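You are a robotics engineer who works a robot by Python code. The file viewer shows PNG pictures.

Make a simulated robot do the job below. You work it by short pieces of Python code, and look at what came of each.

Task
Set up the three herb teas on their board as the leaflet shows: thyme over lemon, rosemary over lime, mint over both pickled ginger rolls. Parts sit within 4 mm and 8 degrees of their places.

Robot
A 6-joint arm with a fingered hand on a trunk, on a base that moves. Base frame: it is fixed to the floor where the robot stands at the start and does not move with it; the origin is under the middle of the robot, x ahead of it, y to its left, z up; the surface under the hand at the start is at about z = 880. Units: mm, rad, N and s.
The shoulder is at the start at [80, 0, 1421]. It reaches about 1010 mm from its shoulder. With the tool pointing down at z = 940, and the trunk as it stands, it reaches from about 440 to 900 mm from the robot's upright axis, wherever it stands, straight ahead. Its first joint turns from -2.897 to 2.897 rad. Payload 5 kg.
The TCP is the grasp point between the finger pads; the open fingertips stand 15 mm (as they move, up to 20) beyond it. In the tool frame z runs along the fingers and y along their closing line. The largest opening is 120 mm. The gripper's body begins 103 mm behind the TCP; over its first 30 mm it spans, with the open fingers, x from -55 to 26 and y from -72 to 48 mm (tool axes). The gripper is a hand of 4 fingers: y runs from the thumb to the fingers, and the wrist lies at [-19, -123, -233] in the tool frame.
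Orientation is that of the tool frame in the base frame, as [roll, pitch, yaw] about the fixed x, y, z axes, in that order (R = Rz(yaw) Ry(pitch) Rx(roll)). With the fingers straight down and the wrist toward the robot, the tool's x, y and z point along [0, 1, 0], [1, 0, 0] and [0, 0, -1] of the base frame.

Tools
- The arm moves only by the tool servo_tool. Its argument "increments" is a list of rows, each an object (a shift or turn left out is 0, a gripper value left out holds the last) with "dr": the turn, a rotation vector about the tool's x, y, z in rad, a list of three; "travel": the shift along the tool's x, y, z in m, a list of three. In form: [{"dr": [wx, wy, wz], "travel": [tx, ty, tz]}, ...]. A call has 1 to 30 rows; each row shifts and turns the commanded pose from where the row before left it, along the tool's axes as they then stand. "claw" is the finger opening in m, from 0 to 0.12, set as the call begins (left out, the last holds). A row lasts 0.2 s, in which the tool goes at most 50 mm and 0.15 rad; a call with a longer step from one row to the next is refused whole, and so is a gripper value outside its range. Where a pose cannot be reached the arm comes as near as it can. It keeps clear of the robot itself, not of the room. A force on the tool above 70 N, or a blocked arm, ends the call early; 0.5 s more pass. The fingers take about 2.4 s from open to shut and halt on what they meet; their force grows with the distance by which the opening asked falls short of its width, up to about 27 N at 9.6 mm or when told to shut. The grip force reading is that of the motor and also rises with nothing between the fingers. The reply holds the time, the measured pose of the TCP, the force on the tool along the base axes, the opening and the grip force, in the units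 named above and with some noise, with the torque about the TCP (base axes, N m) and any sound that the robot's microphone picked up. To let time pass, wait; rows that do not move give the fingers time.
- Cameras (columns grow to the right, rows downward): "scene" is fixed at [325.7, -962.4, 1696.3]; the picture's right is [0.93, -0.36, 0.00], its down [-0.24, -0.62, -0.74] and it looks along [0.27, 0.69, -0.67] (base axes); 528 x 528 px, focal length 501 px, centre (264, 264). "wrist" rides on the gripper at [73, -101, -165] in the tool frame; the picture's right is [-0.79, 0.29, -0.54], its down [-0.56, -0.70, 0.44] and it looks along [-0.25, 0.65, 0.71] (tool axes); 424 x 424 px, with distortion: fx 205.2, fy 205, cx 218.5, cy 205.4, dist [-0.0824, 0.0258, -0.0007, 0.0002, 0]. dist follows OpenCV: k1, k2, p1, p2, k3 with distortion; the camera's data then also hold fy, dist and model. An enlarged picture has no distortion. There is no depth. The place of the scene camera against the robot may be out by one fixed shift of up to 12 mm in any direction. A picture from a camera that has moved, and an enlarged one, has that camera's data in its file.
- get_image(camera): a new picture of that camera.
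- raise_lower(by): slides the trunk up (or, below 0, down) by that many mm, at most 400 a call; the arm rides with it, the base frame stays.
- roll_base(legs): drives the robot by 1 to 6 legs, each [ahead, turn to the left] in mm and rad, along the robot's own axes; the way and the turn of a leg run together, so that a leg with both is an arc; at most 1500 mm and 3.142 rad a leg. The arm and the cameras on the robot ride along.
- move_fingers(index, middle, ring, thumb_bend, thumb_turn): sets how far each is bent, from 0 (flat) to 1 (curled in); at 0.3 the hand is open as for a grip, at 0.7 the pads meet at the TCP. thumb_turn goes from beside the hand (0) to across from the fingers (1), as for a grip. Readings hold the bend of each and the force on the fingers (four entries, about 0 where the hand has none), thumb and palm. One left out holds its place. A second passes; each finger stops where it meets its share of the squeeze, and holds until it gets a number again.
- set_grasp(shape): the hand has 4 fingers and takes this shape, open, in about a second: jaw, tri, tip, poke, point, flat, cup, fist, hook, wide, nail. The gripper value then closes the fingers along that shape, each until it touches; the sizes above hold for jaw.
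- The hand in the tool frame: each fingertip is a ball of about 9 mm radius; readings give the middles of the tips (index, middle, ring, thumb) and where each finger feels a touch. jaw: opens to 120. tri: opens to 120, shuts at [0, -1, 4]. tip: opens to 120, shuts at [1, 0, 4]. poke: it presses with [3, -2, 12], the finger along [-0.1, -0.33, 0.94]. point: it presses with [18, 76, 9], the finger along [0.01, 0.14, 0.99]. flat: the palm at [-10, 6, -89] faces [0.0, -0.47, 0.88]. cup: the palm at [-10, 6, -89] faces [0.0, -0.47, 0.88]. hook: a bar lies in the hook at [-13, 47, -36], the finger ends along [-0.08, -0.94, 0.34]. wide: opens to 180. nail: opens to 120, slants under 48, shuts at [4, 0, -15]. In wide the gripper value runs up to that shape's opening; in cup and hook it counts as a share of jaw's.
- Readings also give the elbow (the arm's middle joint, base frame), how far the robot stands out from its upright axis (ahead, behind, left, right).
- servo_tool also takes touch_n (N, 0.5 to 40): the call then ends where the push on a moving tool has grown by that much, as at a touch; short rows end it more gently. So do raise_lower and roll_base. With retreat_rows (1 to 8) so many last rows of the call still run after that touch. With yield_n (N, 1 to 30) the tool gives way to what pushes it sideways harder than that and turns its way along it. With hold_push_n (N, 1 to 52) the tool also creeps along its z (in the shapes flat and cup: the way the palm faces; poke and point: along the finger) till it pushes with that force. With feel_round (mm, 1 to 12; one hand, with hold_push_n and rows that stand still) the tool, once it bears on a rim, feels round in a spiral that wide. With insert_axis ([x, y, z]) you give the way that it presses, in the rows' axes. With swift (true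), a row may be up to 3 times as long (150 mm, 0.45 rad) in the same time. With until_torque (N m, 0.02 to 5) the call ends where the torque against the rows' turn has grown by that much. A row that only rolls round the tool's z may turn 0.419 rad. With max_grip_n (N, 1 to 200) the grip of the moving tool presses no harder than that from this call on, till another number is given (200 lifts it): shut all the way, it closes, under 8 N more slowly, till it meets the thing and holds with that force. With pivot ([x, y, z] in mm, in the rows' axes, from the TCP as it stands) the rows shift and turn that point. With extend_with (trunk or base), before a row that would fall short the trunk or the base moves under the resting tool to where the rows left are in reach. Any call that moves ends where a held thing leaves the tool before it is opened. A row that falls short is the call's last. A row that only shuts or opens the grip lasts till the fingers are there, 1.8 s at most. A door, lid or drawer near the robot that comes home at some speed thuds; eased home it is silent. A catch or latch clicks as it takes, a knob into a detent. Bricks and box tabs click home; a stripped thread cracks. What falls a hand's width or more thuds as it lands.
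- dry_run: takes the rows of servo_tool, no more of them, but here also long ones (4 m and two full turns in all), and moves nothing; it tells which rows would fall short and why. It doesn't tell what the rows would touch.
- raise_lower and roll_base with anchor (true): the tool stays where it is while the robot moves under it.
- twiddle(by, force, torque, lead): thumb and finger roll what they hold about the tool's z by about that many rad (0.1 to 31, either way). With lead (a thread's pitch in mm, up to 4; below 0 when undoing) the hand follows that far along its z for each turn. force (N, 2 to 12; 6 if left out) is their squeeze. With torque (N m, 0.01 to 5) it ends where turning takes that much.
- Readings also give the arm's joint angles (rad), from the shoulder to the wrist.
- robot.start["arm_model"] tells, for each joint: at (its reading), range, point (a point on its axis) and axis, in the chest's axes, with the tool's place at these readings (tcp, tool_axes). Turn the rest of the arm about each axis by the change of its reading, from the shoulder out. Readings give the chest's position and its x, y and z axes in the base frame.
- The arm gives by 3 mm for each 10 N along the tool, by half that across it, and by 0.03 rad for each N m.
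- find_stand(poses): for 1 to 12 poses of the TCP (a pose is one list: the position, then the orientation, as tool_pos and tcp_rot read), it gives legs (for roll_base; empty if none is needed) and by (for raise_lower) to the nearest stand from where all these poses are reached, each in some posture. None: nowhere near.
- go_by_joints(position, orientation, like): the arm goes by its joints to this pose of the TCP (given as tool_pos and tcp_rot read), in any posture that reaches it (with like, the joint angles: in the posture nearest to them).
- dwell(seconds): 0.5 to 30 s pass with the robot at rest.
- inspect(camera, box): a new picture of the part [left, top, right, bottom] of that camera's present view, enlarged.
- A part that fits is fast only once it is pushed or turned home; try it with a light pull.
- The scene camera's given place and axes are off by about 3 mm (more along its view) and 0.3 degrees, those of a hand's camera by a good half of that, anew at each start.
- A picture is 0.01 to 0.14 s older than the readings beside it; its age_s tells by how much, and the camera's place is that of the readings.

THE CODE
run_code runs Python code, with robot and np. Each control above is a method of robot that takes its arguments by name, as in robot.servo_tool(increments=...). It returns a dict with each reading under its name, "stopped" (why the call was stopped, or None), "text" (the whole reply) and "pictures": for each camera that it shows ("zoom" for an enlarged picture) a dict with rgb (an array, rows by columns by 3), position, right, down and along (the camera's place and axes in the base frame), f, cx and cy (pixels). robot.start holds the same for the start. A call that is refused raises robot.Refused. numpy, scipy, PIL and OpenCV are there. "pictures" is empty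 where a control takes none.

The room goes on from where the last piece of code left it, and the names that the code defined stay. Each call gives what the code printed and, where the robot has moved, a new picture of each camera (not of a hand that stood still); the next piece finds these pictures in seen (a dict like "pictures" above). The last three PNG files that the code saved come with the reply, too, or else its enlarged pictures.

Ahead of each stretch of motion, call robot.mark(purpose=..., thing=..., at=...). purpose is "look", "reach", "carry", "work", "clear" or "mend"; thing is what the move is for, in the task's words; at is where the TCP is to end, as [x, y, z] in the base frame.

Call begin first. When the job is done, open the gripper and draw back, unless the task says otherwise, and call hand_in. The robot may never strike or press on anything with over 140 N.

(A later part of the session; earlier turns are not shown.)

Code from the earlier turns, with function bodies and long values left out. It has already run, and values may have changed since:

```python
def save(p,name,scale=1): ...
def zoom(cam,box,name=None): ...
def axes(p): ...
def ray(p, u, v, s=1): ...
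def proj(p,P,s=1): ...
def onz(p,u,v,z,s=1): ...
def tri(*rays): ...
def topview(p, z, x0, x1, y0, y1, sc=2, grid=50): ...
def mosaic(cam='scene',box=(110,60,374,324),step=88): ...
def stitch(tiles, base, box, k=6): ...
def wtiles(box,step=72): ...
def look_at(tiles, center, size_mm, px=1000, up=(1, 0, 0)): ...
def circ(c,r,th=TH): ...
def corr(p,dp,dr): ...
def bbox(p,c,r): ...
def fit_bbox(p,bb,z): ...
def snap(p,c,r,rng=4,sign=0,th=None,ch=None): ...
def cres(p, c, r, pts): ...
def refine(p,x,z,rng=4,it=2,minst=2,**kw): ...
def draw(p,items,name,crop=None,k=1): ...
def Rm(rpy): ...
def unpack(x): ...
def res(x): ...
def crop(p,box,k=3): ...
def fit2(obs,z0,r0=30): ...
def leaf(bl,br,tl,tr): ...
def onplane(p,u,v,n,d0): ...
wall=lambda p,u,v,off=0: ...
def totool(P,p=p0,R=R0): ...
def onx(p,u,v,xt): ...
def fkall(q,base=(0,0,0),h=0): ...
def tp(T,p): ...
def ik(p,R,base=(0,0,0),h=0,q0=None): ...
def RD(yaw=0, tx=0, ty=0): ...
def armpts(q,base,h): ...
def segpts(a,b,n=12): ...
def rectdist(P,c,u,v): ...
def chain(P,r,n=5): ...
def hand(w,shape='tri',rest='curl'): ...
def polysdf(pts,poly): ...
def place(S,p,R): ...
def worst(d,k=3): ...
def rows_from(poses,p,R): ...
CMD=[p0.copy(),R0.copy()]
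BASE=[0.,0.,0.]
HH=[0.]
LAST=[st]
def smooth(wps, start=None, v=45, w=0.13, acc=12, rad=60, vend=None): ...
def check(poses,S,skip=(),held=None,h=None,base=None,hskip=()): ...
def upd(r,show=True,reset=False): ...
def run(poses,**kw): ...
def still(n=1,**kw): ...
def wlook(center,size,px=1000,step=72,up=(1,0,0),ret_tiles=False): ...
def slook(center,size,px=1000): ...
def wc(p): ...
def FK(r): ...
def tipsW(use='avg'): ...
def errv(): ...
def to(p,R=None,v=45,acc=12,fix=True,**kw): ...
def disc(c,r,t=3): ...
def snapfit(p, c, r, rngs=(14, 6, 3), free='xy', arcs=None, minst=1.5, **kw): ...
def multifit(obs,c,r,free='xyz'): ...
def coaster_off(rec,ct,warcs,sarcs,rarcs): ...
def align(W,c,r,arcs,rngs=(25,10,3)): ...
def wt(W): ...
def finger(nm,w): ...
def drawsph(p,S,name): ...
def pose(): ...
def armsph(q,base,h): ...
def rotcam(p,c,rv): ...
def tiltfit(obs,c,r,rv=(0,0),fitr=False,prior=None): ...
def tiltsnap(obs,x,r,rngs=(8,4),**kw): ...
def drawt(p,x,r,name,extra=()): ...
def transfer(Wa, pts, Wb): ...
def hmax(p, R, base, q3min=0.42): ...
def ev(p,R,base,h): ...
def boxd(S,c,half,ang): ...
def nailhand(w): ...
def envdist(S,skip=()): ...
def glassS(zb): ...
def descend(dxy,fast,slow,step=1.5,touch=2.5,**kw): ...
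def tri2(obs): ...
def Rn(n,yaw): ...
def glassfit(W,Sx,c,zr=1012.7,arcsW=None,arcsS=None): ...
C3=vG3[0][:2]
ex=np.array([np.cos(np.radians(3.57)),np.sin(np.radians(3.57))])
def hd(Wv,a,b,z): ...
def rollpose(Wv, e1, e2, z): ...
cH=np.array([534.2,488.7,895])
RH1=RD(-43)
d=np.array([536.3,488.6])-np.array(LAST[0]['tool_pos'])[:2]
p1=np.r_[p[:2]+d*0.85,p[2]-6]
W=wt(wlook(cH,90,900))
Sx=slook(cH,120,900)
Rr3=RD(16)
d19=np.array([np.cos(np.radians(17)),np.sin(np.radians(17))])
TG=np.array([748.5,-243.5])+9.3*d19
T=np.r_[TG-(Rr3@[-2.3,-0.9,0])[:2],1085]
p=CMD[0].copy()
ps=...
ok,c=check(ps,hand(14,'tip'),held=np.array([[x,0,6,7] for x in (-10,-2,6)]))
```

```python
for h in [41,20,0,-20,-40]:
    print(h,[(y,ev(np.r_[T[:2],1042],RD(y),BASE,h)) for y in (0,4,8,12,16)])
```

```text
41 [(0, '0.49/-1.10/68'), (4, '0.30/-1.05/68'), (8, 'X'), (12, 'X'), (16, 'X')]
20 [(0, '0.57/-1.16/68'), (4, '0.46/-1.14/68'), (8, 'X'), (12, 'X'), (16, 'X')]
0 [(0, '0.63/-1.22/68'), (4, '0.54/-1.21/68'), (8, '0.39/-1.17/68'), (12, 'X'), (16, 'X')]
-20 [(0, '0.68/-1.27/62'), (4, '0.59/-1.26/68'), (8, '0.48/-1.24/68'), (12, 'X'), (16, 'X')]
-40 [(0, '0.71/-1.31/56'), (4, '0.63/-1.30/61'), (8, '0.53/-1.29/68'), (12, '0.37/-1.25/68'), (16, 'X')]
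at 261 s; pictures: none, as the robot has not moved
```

```python
Rr3=RD(4); d19=np.array([np.cos(np.radians(8)),np.sin(np.radians(8))])
TG=np.array([748.5,-243.5])+9.0*d19
T=np.r_[TG-(Rr3@[-2.3,-0.9,0])[:2],1088]; p=CMD[0].copy()
ps=[(p+[0,0.3,2],RH1),(p+[0,0.5,8],RH1)]
ps+=smooth([(p+[0,0,60],RD(-38)),([585,330,1040],RD(-10)),([690,60,1088],RD(0)),(T,Rr3)],start=ps[-1],rad=70,v=45,acc=11)
ok,c=check(ps,hand(14,'tip'),held=np.array([[x,0,6,7] for x in (-10,-2,6)]))
if ok and c>3:
    robot.mark(purpose='carry',thing='second pickled ginger roll to the MINT glass',at=[*T[:2].round(),1042])
    r=run(ps)
    dz=1043-r['tool_pos'][2]; e=errv()
    upd(robot.raise_lower(by=float(dz))); CMD[0]=CMD[0]+[0,0,dz]
    print(errv(),T)
    W=wt(wlook(np.r_[T[:2],1030],110,900)); p,R=W['tool']
    draw(W,[(np.r_[C3,1025],42),(p+R@[-2.3,-0.9,7],0)],'a.png')
    Sx=slook([*T[:2],1035],130,900); draw(Sx,[(np.r_[C3,1025.7],42),(p+R@[-2.3,-0.9,6],0)],'b.png')
```

```text
rows 25 ikerr 0.0 q3min 0.53 q5max 1.83 dq 0.20 [('iA', 44.8), ('G1', 48.0), ('G3', 48.3), ('G2', 48.3)]
stop: stopped in row 6: the held thing left the tool; the commanded pose is now the measured one | pos [536.5 487.6 934.4] err [0. 0. 0.] rot err [0.0, 0.0, 0.0] F [1.5, -0.3, 0.0] open 0.0 grip 1.1 h 41 t 262.1
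   tips [[2.6, 10.7, 6.3], [-10.8, -4.0, -56.3], [-32.7, -9.5, -66.0], [0.4, -11.7, 4.1]] ff [0.0, 0.1, 0.0, 0.0, 0.1, 0.0] {"joints allow a turn about the tool's z of": [0.349, -3.142], 'stopped in row 6': 'the held thing left the tool; the commanded pose is now the measured one'}
stop: None | pos [ 536.1  488.4 1031.6] err [-0.4  0.8 97.2] rot err [0.0, 0.0, 0.0] F [0.0, -0.5, -0.1] open 0.1 grip 3.1 h 140 t 263.8
   tips [[2.5, 6.6, 5.4], [-11.1, -3.6, -59.3], [-33.1, -8.0, -70.2], [0.0, -9.1, 4.2]] ff [0.0, 0.0, 0.0, 0.0, 0.0, 0.0] {'out of reach, approached as far as the arm can': 'row 1'}
[ -0.4   0.8 -11.4] [ 758.1 -239.9 1088. ]
at 264 s; pictures: scene, wrist, a.png, b.png
```

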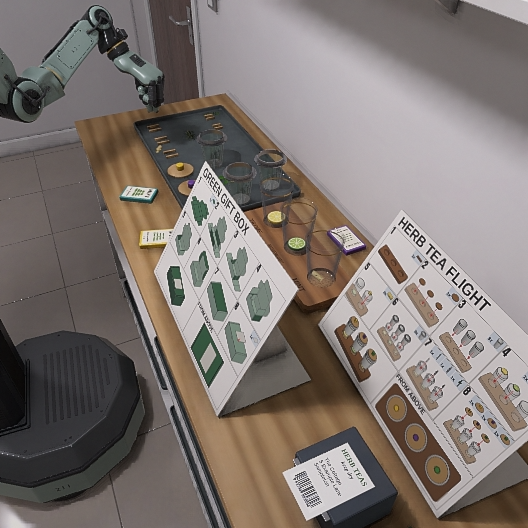

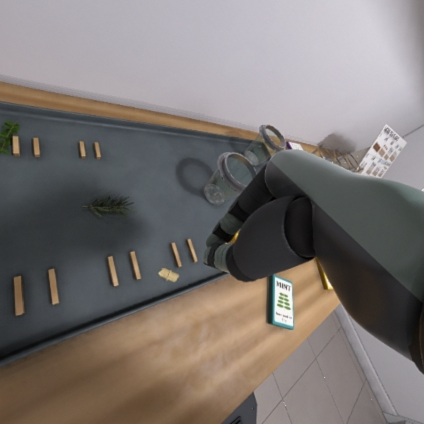

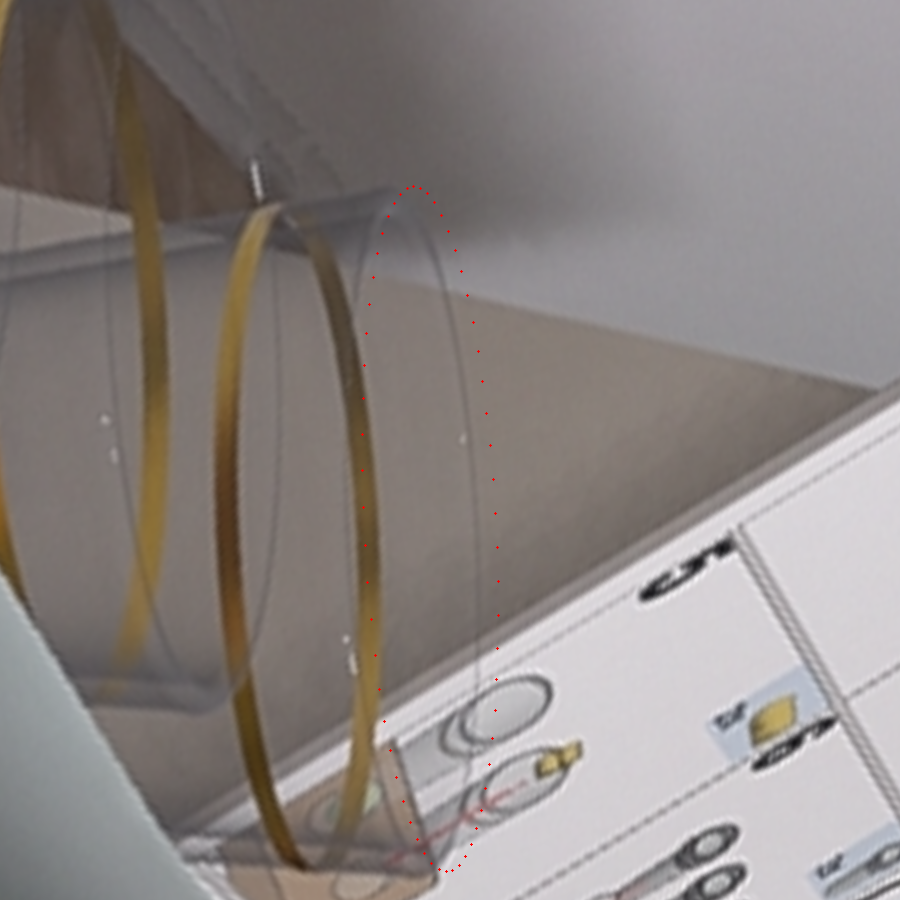

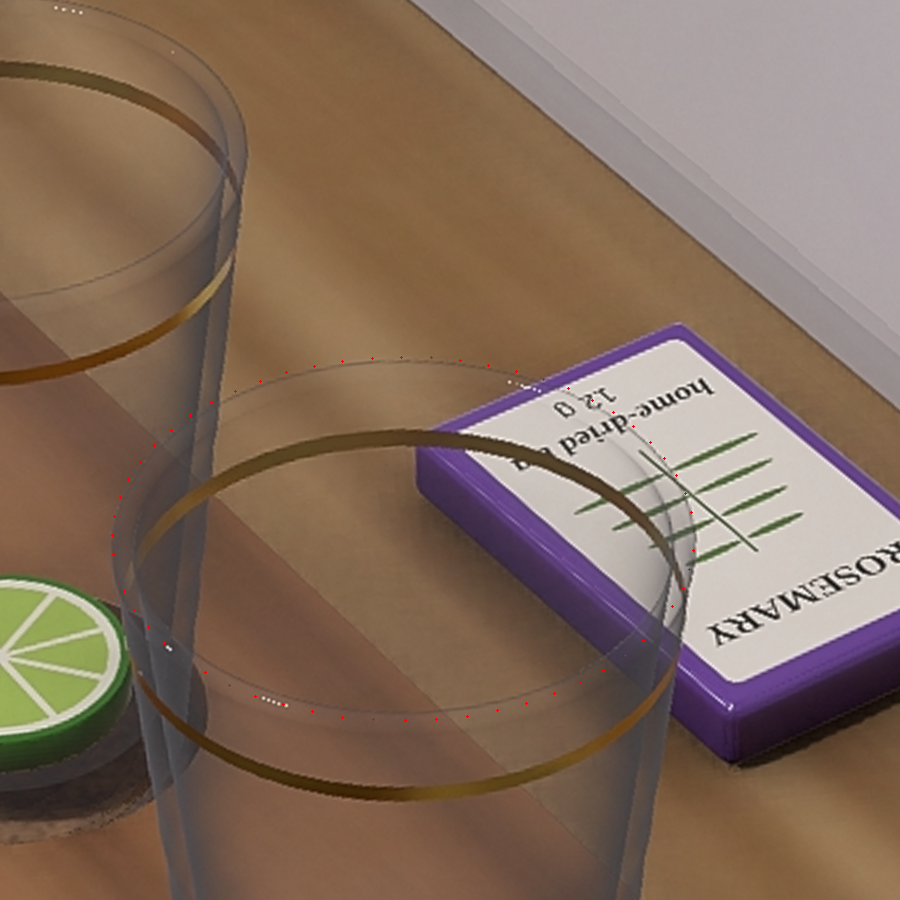

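```python
upd(LAST[0],show=False,reset=True)
W=wt(wlook(cH,110,900)); save(W,'a.png')
Sx=slook(cH,120,900); save(Sx,'b.png')
```

```text
at 264 s; pictures: a.png, b.png
```

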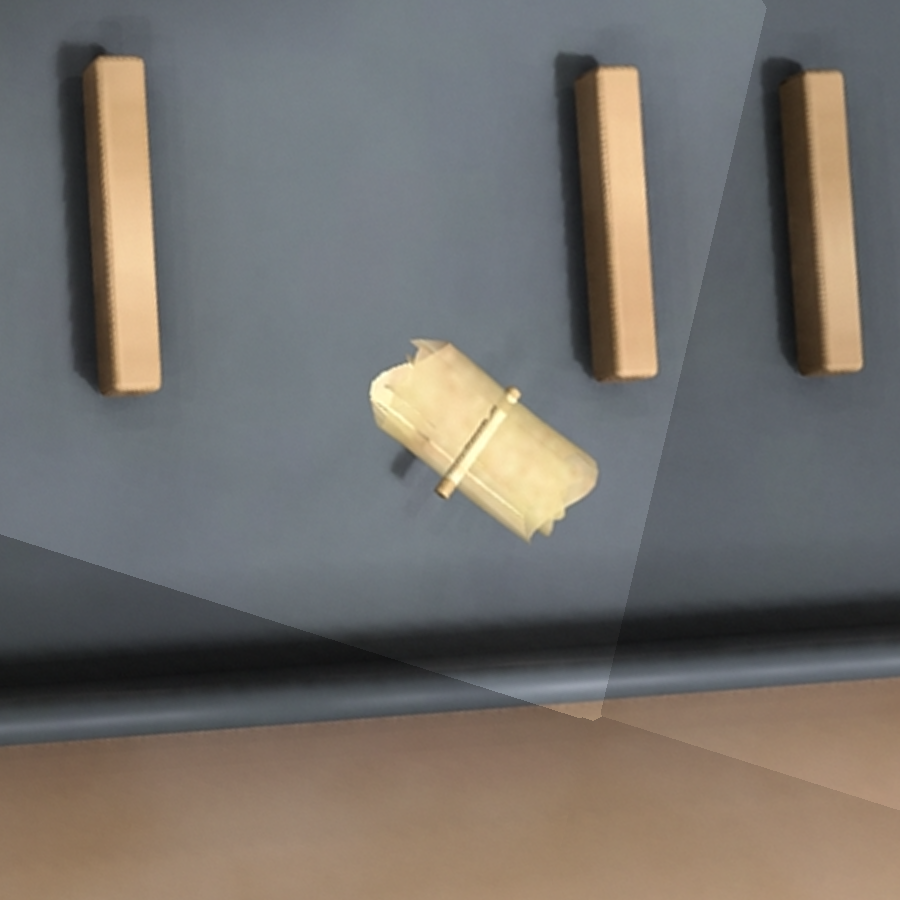

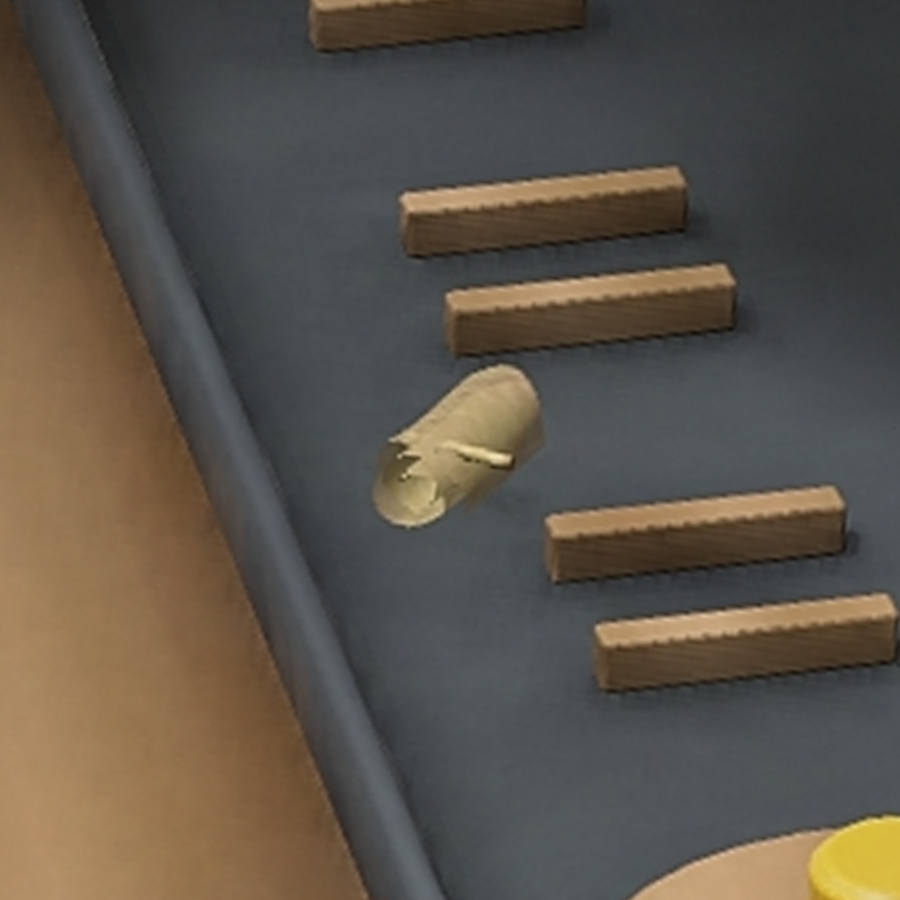

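```python
print('pick',tri2([(W,(514,395)),(Sx,(511,461))]),[onz(W,*u,895) for u in [(443,491),(514,395)]])
print(rollpose(W,((378,425),(528,541)),((448,343),(597,462)),895), [onz(W,*u,895) for u in [(398,366),(566,512)]])
print('rail',[onz(W,*u,894.5) for u in [(620,378),(657,377)]],'rim',[onz(W,*u,901) for u in [(650,655),(650,698),(300,680)]])
for h in [140,30]: print(h,[(y,ev([534.5,485.5,902+(h-30)],RD(y),BASE,h)) for y in (50,60)])
print([(y,ev([757.5,-242,1040],RD(y),BASE,30)) for y in (-90,-80,-70)])
print(worst(envdist(place(hand(36,'tip'),np.array([757.5,-242,1042]),RD(-78))),4))
```

```text
pick (array([540.7, 482.1, 896.3]), 0.8) [array([527.9, 491.1, 895. ]), array([540. , 481.7, 895. ])]
(array([534. , 485.1, 895. ]), np.float64(55.1), np.float64(24.277361018753048)) [array([543., 497., 895.]), array([525.7, 474.7, 895. ])]
rail [array([542.8, 467. , 894.5]), array([543.1, 461.8, 894.5])] rim [array([507.9, 466.1, 901. ]), array([502.7, 466.1, 901. ]), array([504.9, 511.3, 901. ])]
140 [(50, '1.78/-1.33/297'), (60, '1.73/-1.39/296')]
30 [(50, '1.78/-1.33/297'), (60, '1.73/-1.39/296')]
[(-90, 'X'), (-80, '0.59/-1.27/66'), (-70, '0.75/-1.25/53')]
[('G3', 2.3), ('G2', 30.8), ('herb', 51.3), ('wall', 95.5)]
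at 264 s; pictures: none, as the robot has not moved
```

```python
cH=np.array([534.2,485.9,895]); RH1=RD(55)
pg=cH-RH1@[1.1,-0.8,0]
robot.mark(purpose='mend',thing='second pickled ginger roll',at=[535,486,902])
ps=smooth([([*pg[:2],1028],RH1)],v=45,acc=15)
ok,c=check(ps,hand(38,'tip'))
r=run(ps,claw=0.037)
def trunk(dz,**kw):
    r=robot.raise_lower(by=float(dz),**kw); CMD[0]=CMD[0]+[0,0,dz]; return upd(r)
if not r['stopped']:
    trunk(921-r['tool_pos'][2])
    print(tipsW(),pg)
    W=wt(wlook(cH,100,900)); a=np.array([np.cos(np.radians(53.5)),np.sin(np.radians(53.5)),0]); draw(W,[(cH+14*a,0),(cH-14*a,0)],'a.png')
```

```text
rows 16 ikerr 0.0 q3min 1.61 q5max 1.78 dq 0.15 [('iA', 120.0), ('ly', 149.6), ('lp', 224.5), ('shelf', 261.3)]
stop: None | pos [ 535.9  485.1 1029.4] err [ 0.3 -0.8  1.4] rot err [-0.01, -0.07, -0.21] F [0.0, -0.2, 0.0] open 32.0 grip 0.1 h 140 t 267.3
   tips [[0.2, 26.8, 5.1], [-11.4, -3.6, -55.8], [-32.7, -8.3, -64.9], [0.2, -28.1, 4.2]] ff [0.0, 0.0, 0.1, 0.0, 0.1, 0.1] {"joints allow a turn about the tool's z of": [2.094, -1.396]}
stop: None | pos [535.  485.8 922.1] err [-0.6 -0.1  2.5] rot err [-0.01, -0.07, -0.27] F [-0.9, 0.0, -0.1] open 32.0 grip 0.2 h 31 t 269.2
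   tips [[0.2, 26.8, 5.1], [-11.4, -3.6, -55.8], [-32.7, -8.3, -64.9], [0.2, -28.1, 4.2]] ff [0.1, 0.0, 0.1, 0.1, 0.0, 0.0] {}
[[550.3 507.8 917. ]
 [542.2 476.3 977.9]
 [556.8 460.1 987. ]
 [518.6 463.  917.9]] [535.6 485.9 895. ]
at 269 s; pictures: scene, wrist, a.png
```

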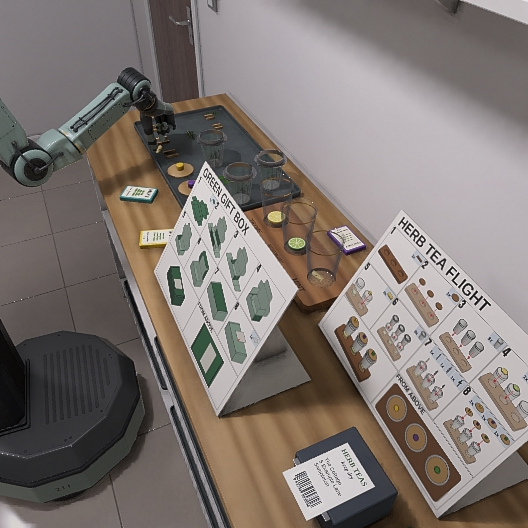

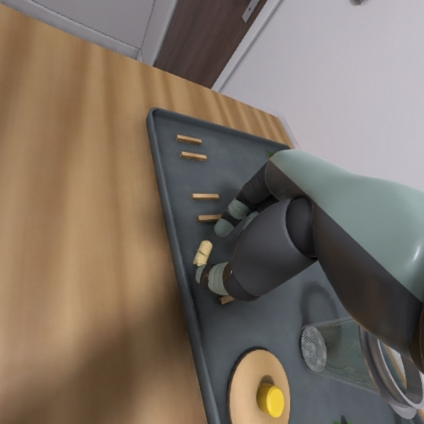

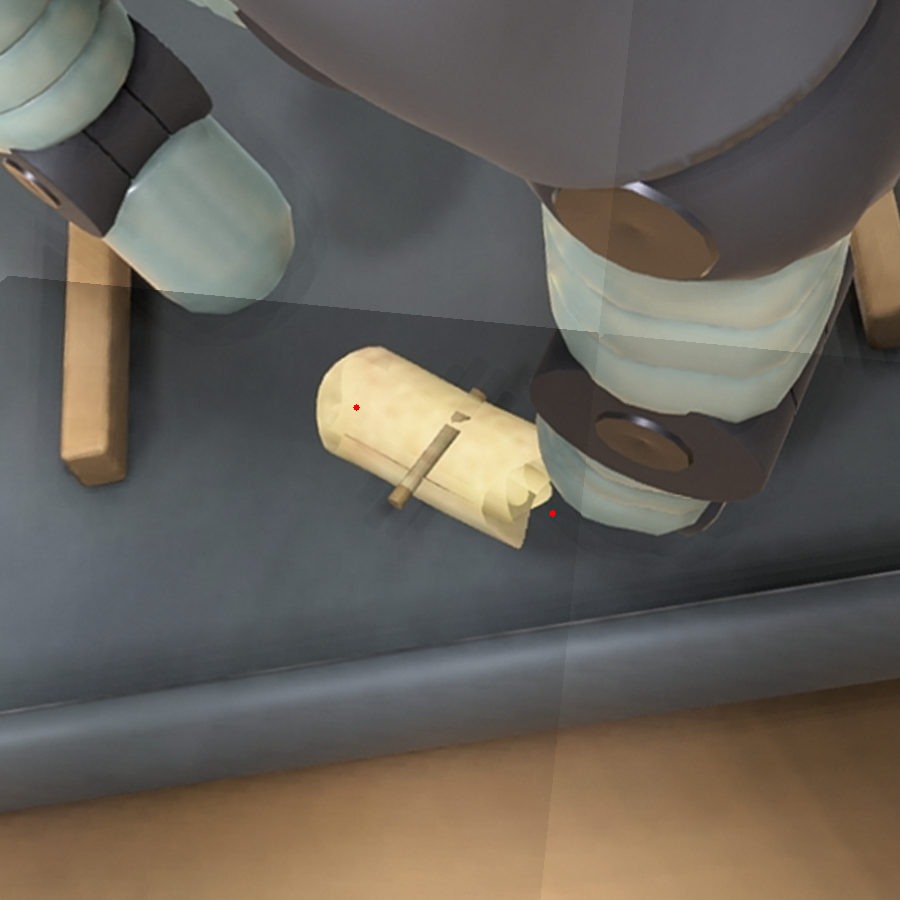

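```python
e1,e2=onz(W,396,500,895.5),onz(W,479,395,895.5); cH=(e1+e2)/2; print(cH,totool(cH,*W['tool']))
tgt=cH[:2]+(RH1@[-0.2,1.2,0])[:2]; d=tgt-np.array(LAST[0]['tool_pos'])[:2]; print(d)
p=CMD[0].copy(); p1=np.r_[p[:2]+d*0.9,p[2]-7]
ps=[((p+p1)/2,RH1),(p1,RH1)]+[(p1-[0,0,k],RH1) for k in (4,7,9,10.5,12)]
r=run(ps,touch_n=2)
print(tipsW(),totool(cH,np.array(r['tool_pos']),Rm(r['tcp_rot'])))
W=wt(wlook(cH,90,900)); save(W,'a.png')
```

```text
[535.7 487.4 895.5] [ 0.4  1.7 26.6]
[1.6 2.5]
stop: None | pos [535.7 486.6 903.4] err [-1.3 -1.6  2.8] rot err [-0.01, -0.07, -0.27] F [-0.5, 0.5, 0.2] open 32.0 grip 0.1 h 31 t 270.9
   tips [[0.2, 26.8, 5.1], [-11.4, -3.6, -55.8], [-32.7, -8.3, -64.9], [0.2, -28.1, 4.2]] ff [0.0, 0.0, 0.0, 0.1, 0.0, 0.0] {"joints allow a turn about the tool's z of": [2.094, -1.745]}
[[551.  508.6 898.3]
 [542.9 477.1 959.2]
 [557.5 460.9 968.3]
 [519.3 463.8 899.2]] [0.5 0.7 7.9]
at 271 s; pictures: scene, wrist, a.png
```

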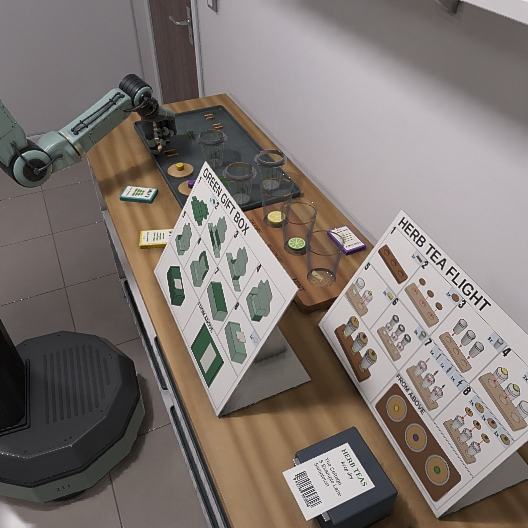

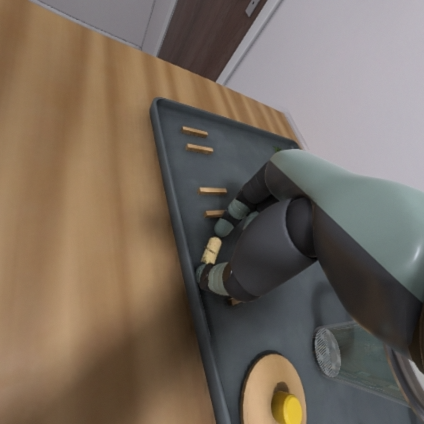

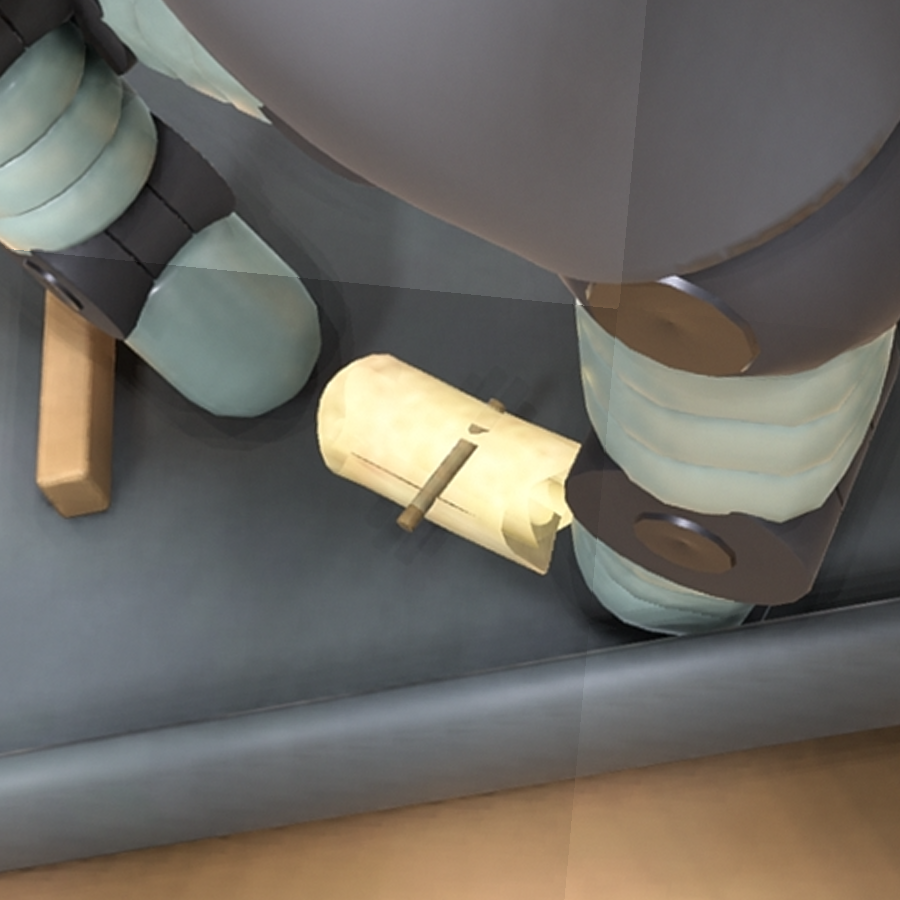

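```python
p=CMD[0].copy()
r=run([(p+[0,0,-1.0],RH1)]*2,claw=0.015,max_grip_n=3.5)
r=still(1)
if r['finger forces'][0]>1.5 and r['opening']>20:
    robot.mark(purpose='carry',thing='second pickled ginger roll to the MINT glass',at=[757,-242,1042])
    p=CMD[0].copy()
    r=run([(p+[0.3,0.3,3],RH1),(p+[1,1,9],RH1),(p+[2,1,17],RH1),(p+[3,1,22],RH1)])
    W=wt(wlook(np.array(r['tool_pos']),90,900)); save(W,'a.png')
```

```text
stop: None | pos [536.5 488.  901.4] err [-0.5 -0.2  1.8] rot err [-0.01, -0.07, -0.27] F [0.7, 0.6, 2.1] open 19.5 grip 3.8 h 31 t 272.1
   tips [[2.1, 22.0, 5.5], [-10.7, -3.1, -62.6], [-33.4, -8.7, -71.0], [-0.3, -21.0, 3.3]] ff [6.0, 0.1, 0.0, 0.0, 5.3, 0.0] {'touch': [[2.0, 16.0, 8.4], None, None, [1.0, -14.0, 5.7]], "joints allow a turn about the tool's z of": [2.269, -1.745]}
stop: None | pos [536.5 488.1 901.4] err [-0.5 -0.1  1.8] rot err [-0.01, -0.07, -0.27] F [0.1, -0.2, 1.0] open 19.5 grip 3.0 h 31 t 272.4
   tips [[2.1, 22.0, 5.5], [-10.3, -4.4, -63.0], [-33.0, -7.2, -72.2], [-0.3, -21.0, 3.3]] ff [5.8, 0.1, 0.0, 0.0, 5.0, 0.1] {'mean force': [0.43, -0.5, 2.11], 'touch': [[1.9, 15.9, 7.9], None, None, [0.3, -13.0, 5.0]], "joints allow a turn about the tool's z of": [2.269, -1.745]}
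at 272 s; pictures: scene, wrist
```

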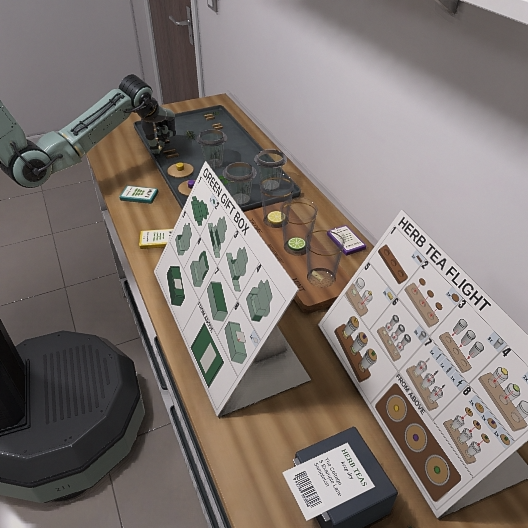

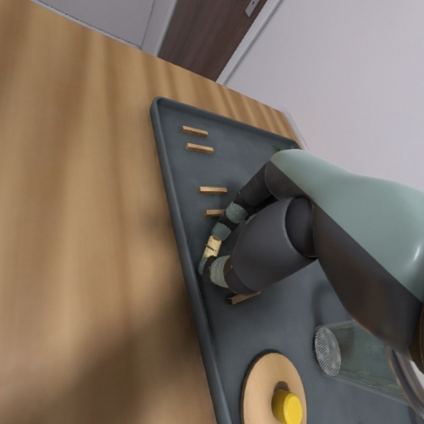

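```python
robot.mark(purpose='carry',thing='second pickled ginger roll to the MINT glass',at=[757,-242,1042])
p=CMD[0].copy()
r=run([(p+[0.3,0.3,3],RH1),(p+[1,1,9],RH1),(p+[2,1,17],RH1),(p+[3,1,22],RH1)])
W=wt(wlook(np.array(r['tool_pos']),90,900)); save(W,'a.png')
Sx=slook(np.array(r['tool_pos']),120,900); save(Sx,'b.png')
```

```text
stop: None | pos [540.1 488.5 923.1] err [ 0.1 -0.7  1.5] rot err [-0.01, -0.07, -0.27] F [-0.1, 0.3, 0.1] open 19.4 grip 3.3 h 31 t 273.7
   tips [[2.1, 22.0, 5.5], [-10.3, -4.4, -63.0], [-33.0, -7.2, -72.2], [-0.3, -21.0, 3.3]] ff [4.2, 0.0, 0.1, 0.0, 4.2, 0.0] {'touch': [[1.5, 13.5, 5.5], None, None, [0.1, -11.4, 3.7]], "joints allow a turn about the tool's z of": [2.094, -1.571]}
at 274 s; pictures: scene, wrist, a.png, b.png
```

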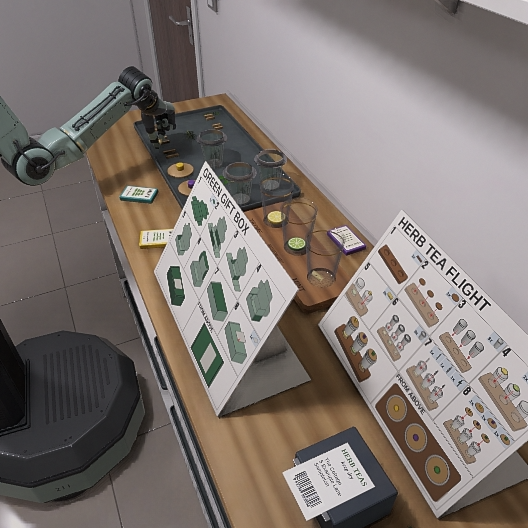

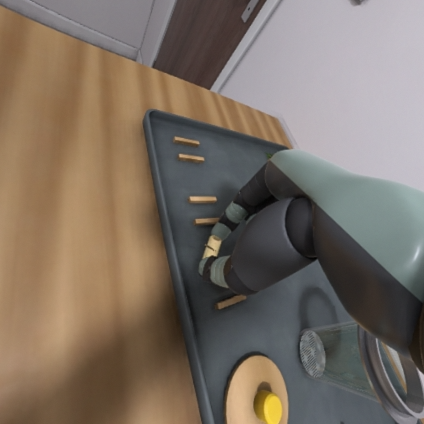

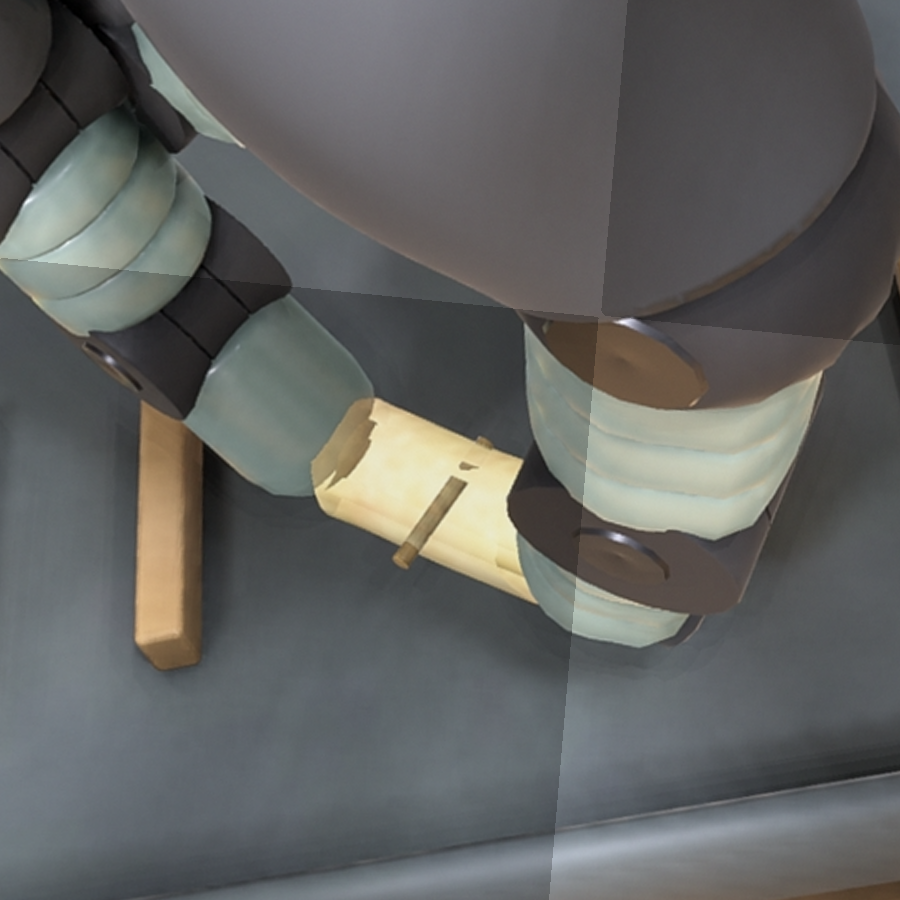

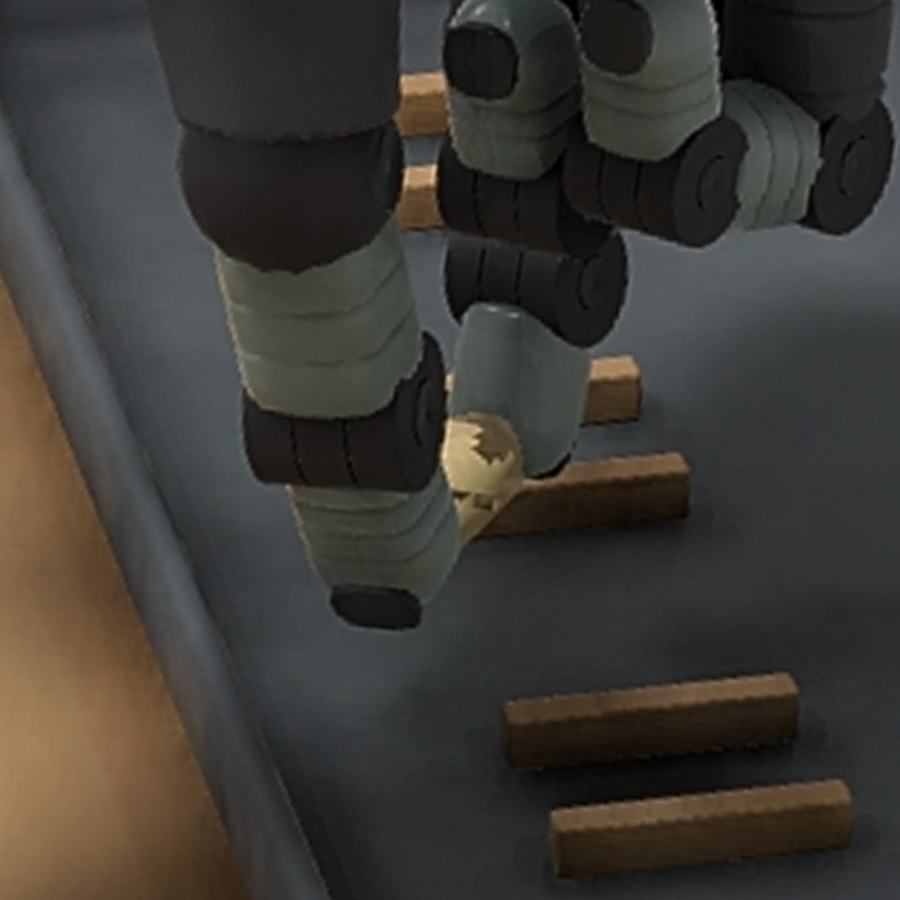

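```python
Rr3=RD(-77); TG=np.array([748.5,-243.5])+9.0*np.array([np.cos(np.radians(13)),np.sin(np.radians(13))])
T=np.r_[TG-(Rr3@[0.7,1.0,0])[:2],1047]; p=CMD[0].copy()
ps=smooth([([560,440,1000],RD(40)),([620,290,1060],RD(5)),([700,30,1070],RD(-40)),([*T[:2],1070],Rr3),(T,Rr3)],rad=60,v=45,acc=11)
ok,c=check(ps,hand(26,'tip'),held=np.array([[0,y,6,8] for y in (-6,0,6)]))
if ok and c>3:
    r=run(ps)
    if not r['stopped']:
        W=wt(wlook(np.r_[T[:2],1030],110,900)); p,R=W['tool']
        draw(W,[(np.r_[C3,1025],42),(p+R@[0.7,1,6],0)],'a.png')
        Sx=slook([*T[:2],1035],130,900); draw(Sx,[(np.r_[C3,1025.7],42),(p+R@[0.7,1,5],0)],'b.png')
        print(T)
```

```text
rows 24 ikerr 0.0 q3min 0.68 q5max 1.72 dq 0.19 [('held-G3', 7.0), ('G3', 7.3), ('G1', 29.7), ('held-G1', 29.9)]
stop: None | pos [ 753.8 -241.  1046.5] err [-2.6 -0.3 -0.5] rot err [-0.16, -0.21, -0.11] F [0.0, -0.1, 0.4] open 19.2 grip 3.1 h 31 t 279.6
   tips [[2.1, 22.0, 5.5], [-11.3, -3.8, -64.3], [-33.6, -5.9, -73.1], [-0.3, -21.0, 3.3]] ff [4.3, 0.0, 0.0, 0.0, 4.3, 0.1] {'touch': [[0.8, 14.2, 5.5], None, None, [-0.1, -12.2, 3.4]], "joints allow a turn about the tool's z of": [0.175, -1.396]}
[ 756.4 -240.7 1047. ]
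at 280 s; pictures: scene, wrist, a.png, b.png
```

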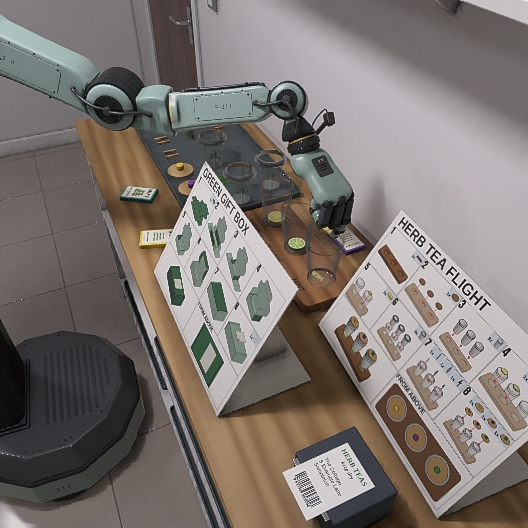

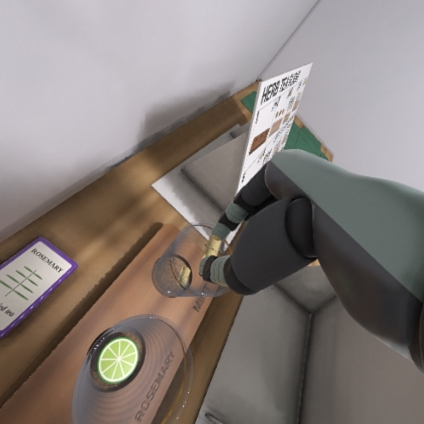

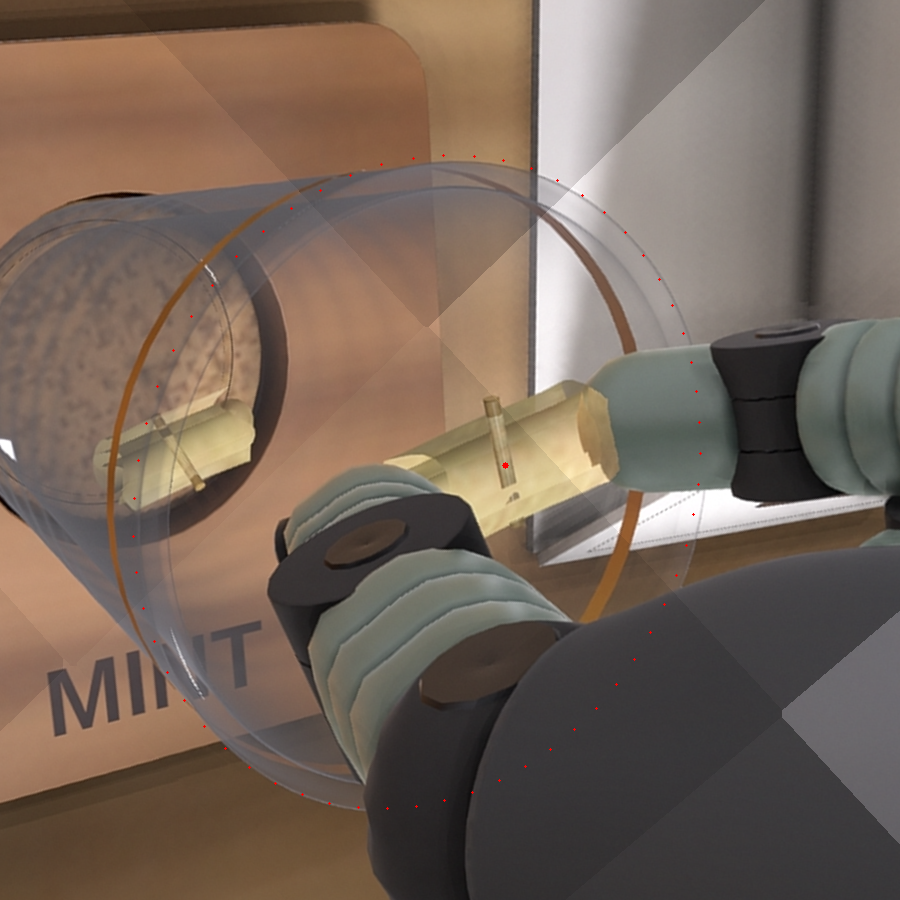

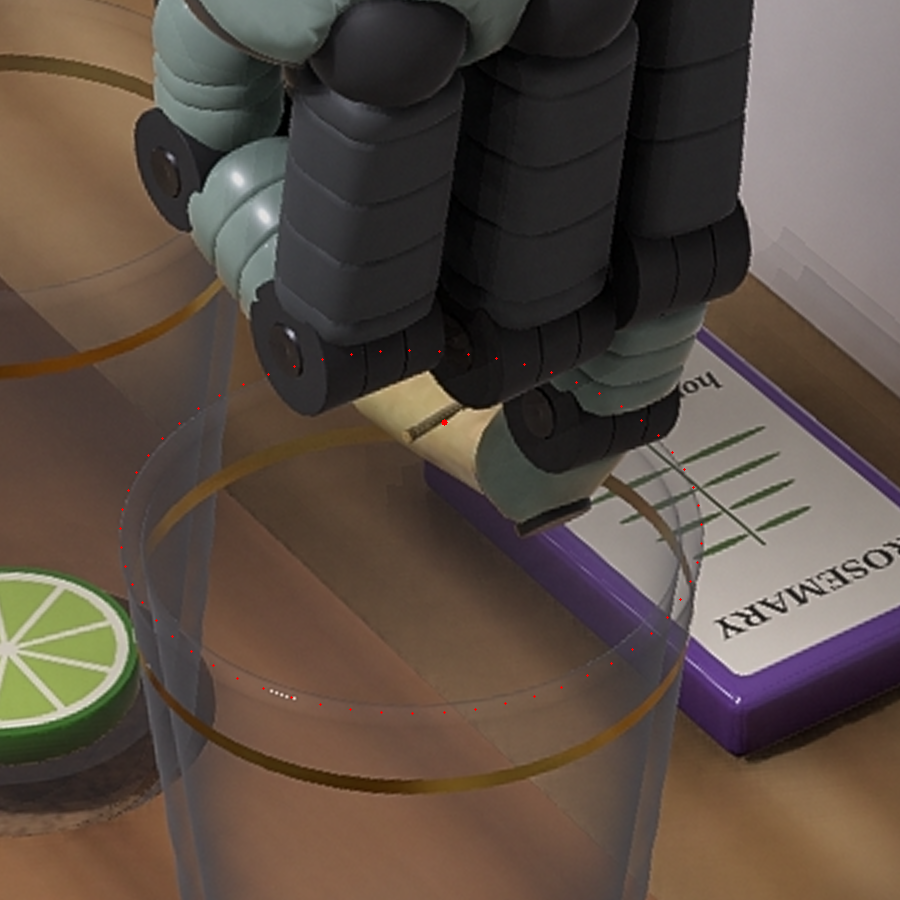

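```python
p=CMD[0].copy(); R=CMD[1].copy(); p0_=np.array(LAST[0]['tool_pos'])
d=np.array([2.0,0.2,-7.5])
r=run([(p+d*.4,R),(p+d*.8,R),(p+d,R)],touch_n=2)
mv=np.array(r['tool_pos'])-p0_; print('moved',mv)
if np.linalg.norm(mv[:2]-[2.5,0.3])<2.2 and not r['stopped']:
    robot.mark(purpose='clear',thing='second pickled ginger roll in the MINT glass',at=[756,-241,1039])
    r=still(3,claw=0.032)
    W=wt(wlook(np.r_[C3,920],90,900)); draw(W,[(np.r_[C3-9.7*ex,922.5],0),(np.r_[C3+9.7*ex,922.5],0),(np.r_[C3,915],26.5)],'a.png')
    Sx=slook([*C3,930],110,900); draw(Sx,[(np.r_[C3-9.7*ex,922.5],0),(np.r_[C3+9.7*ex,922.5],0),(np.r_[C3,915],26.5)],'b.png')
```

```text
stop: None | pos [ 757.2 -240.2 1038.4] err [-1.2  0.3 -1.1] rot err [-0.16, -0.21, -0.11] F [0.2, -0.7, -0.7] open 19.2 grip 3.8 h 31 t 280.6
   tips [[2.1, 22.0, 5.5], [-11.3, -3.8, -64.3], [-33.6, -5.9, -73.1], [-0.3, -21.0, 3.3]] ff [4.4, 0.1, 0.0, 0.1, 4.3, 0.0] {'touch': [[1.3, 13.8, 5.1], None, None, [-0.5, -11.5, 3.9]], "joints allow a turn about the tool's z of": [0.175, -1.396]}
moved [ 3.4  0.8 -8.1]
stop: None | pos [ 757.2 -240.2 1038.5] err [-1.2  0.3 -1. ] rot err [-0.16, -0.21, -0.11] F [0.3, 0.2, 1.1] open 29.8 grip 0.0 h 31 t 282.4
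   tips [[1.3, 25.4, 4.8], [-10.9, -5.2, -56.1], [-33.1, -8.1, -65.6], [-0.5, -27.2, 3.6]] ff [0.0, 0.0, 0.1, 0.0, 0.0, 0.0] {'mean force': [-0.06, 0.19, -0.07], "joints allow a turn about the tool's z of": [0.175, -1.396], 'heard': 'thud'}
at 282 s; pictures: scene, wrist, a.png, b.png
```

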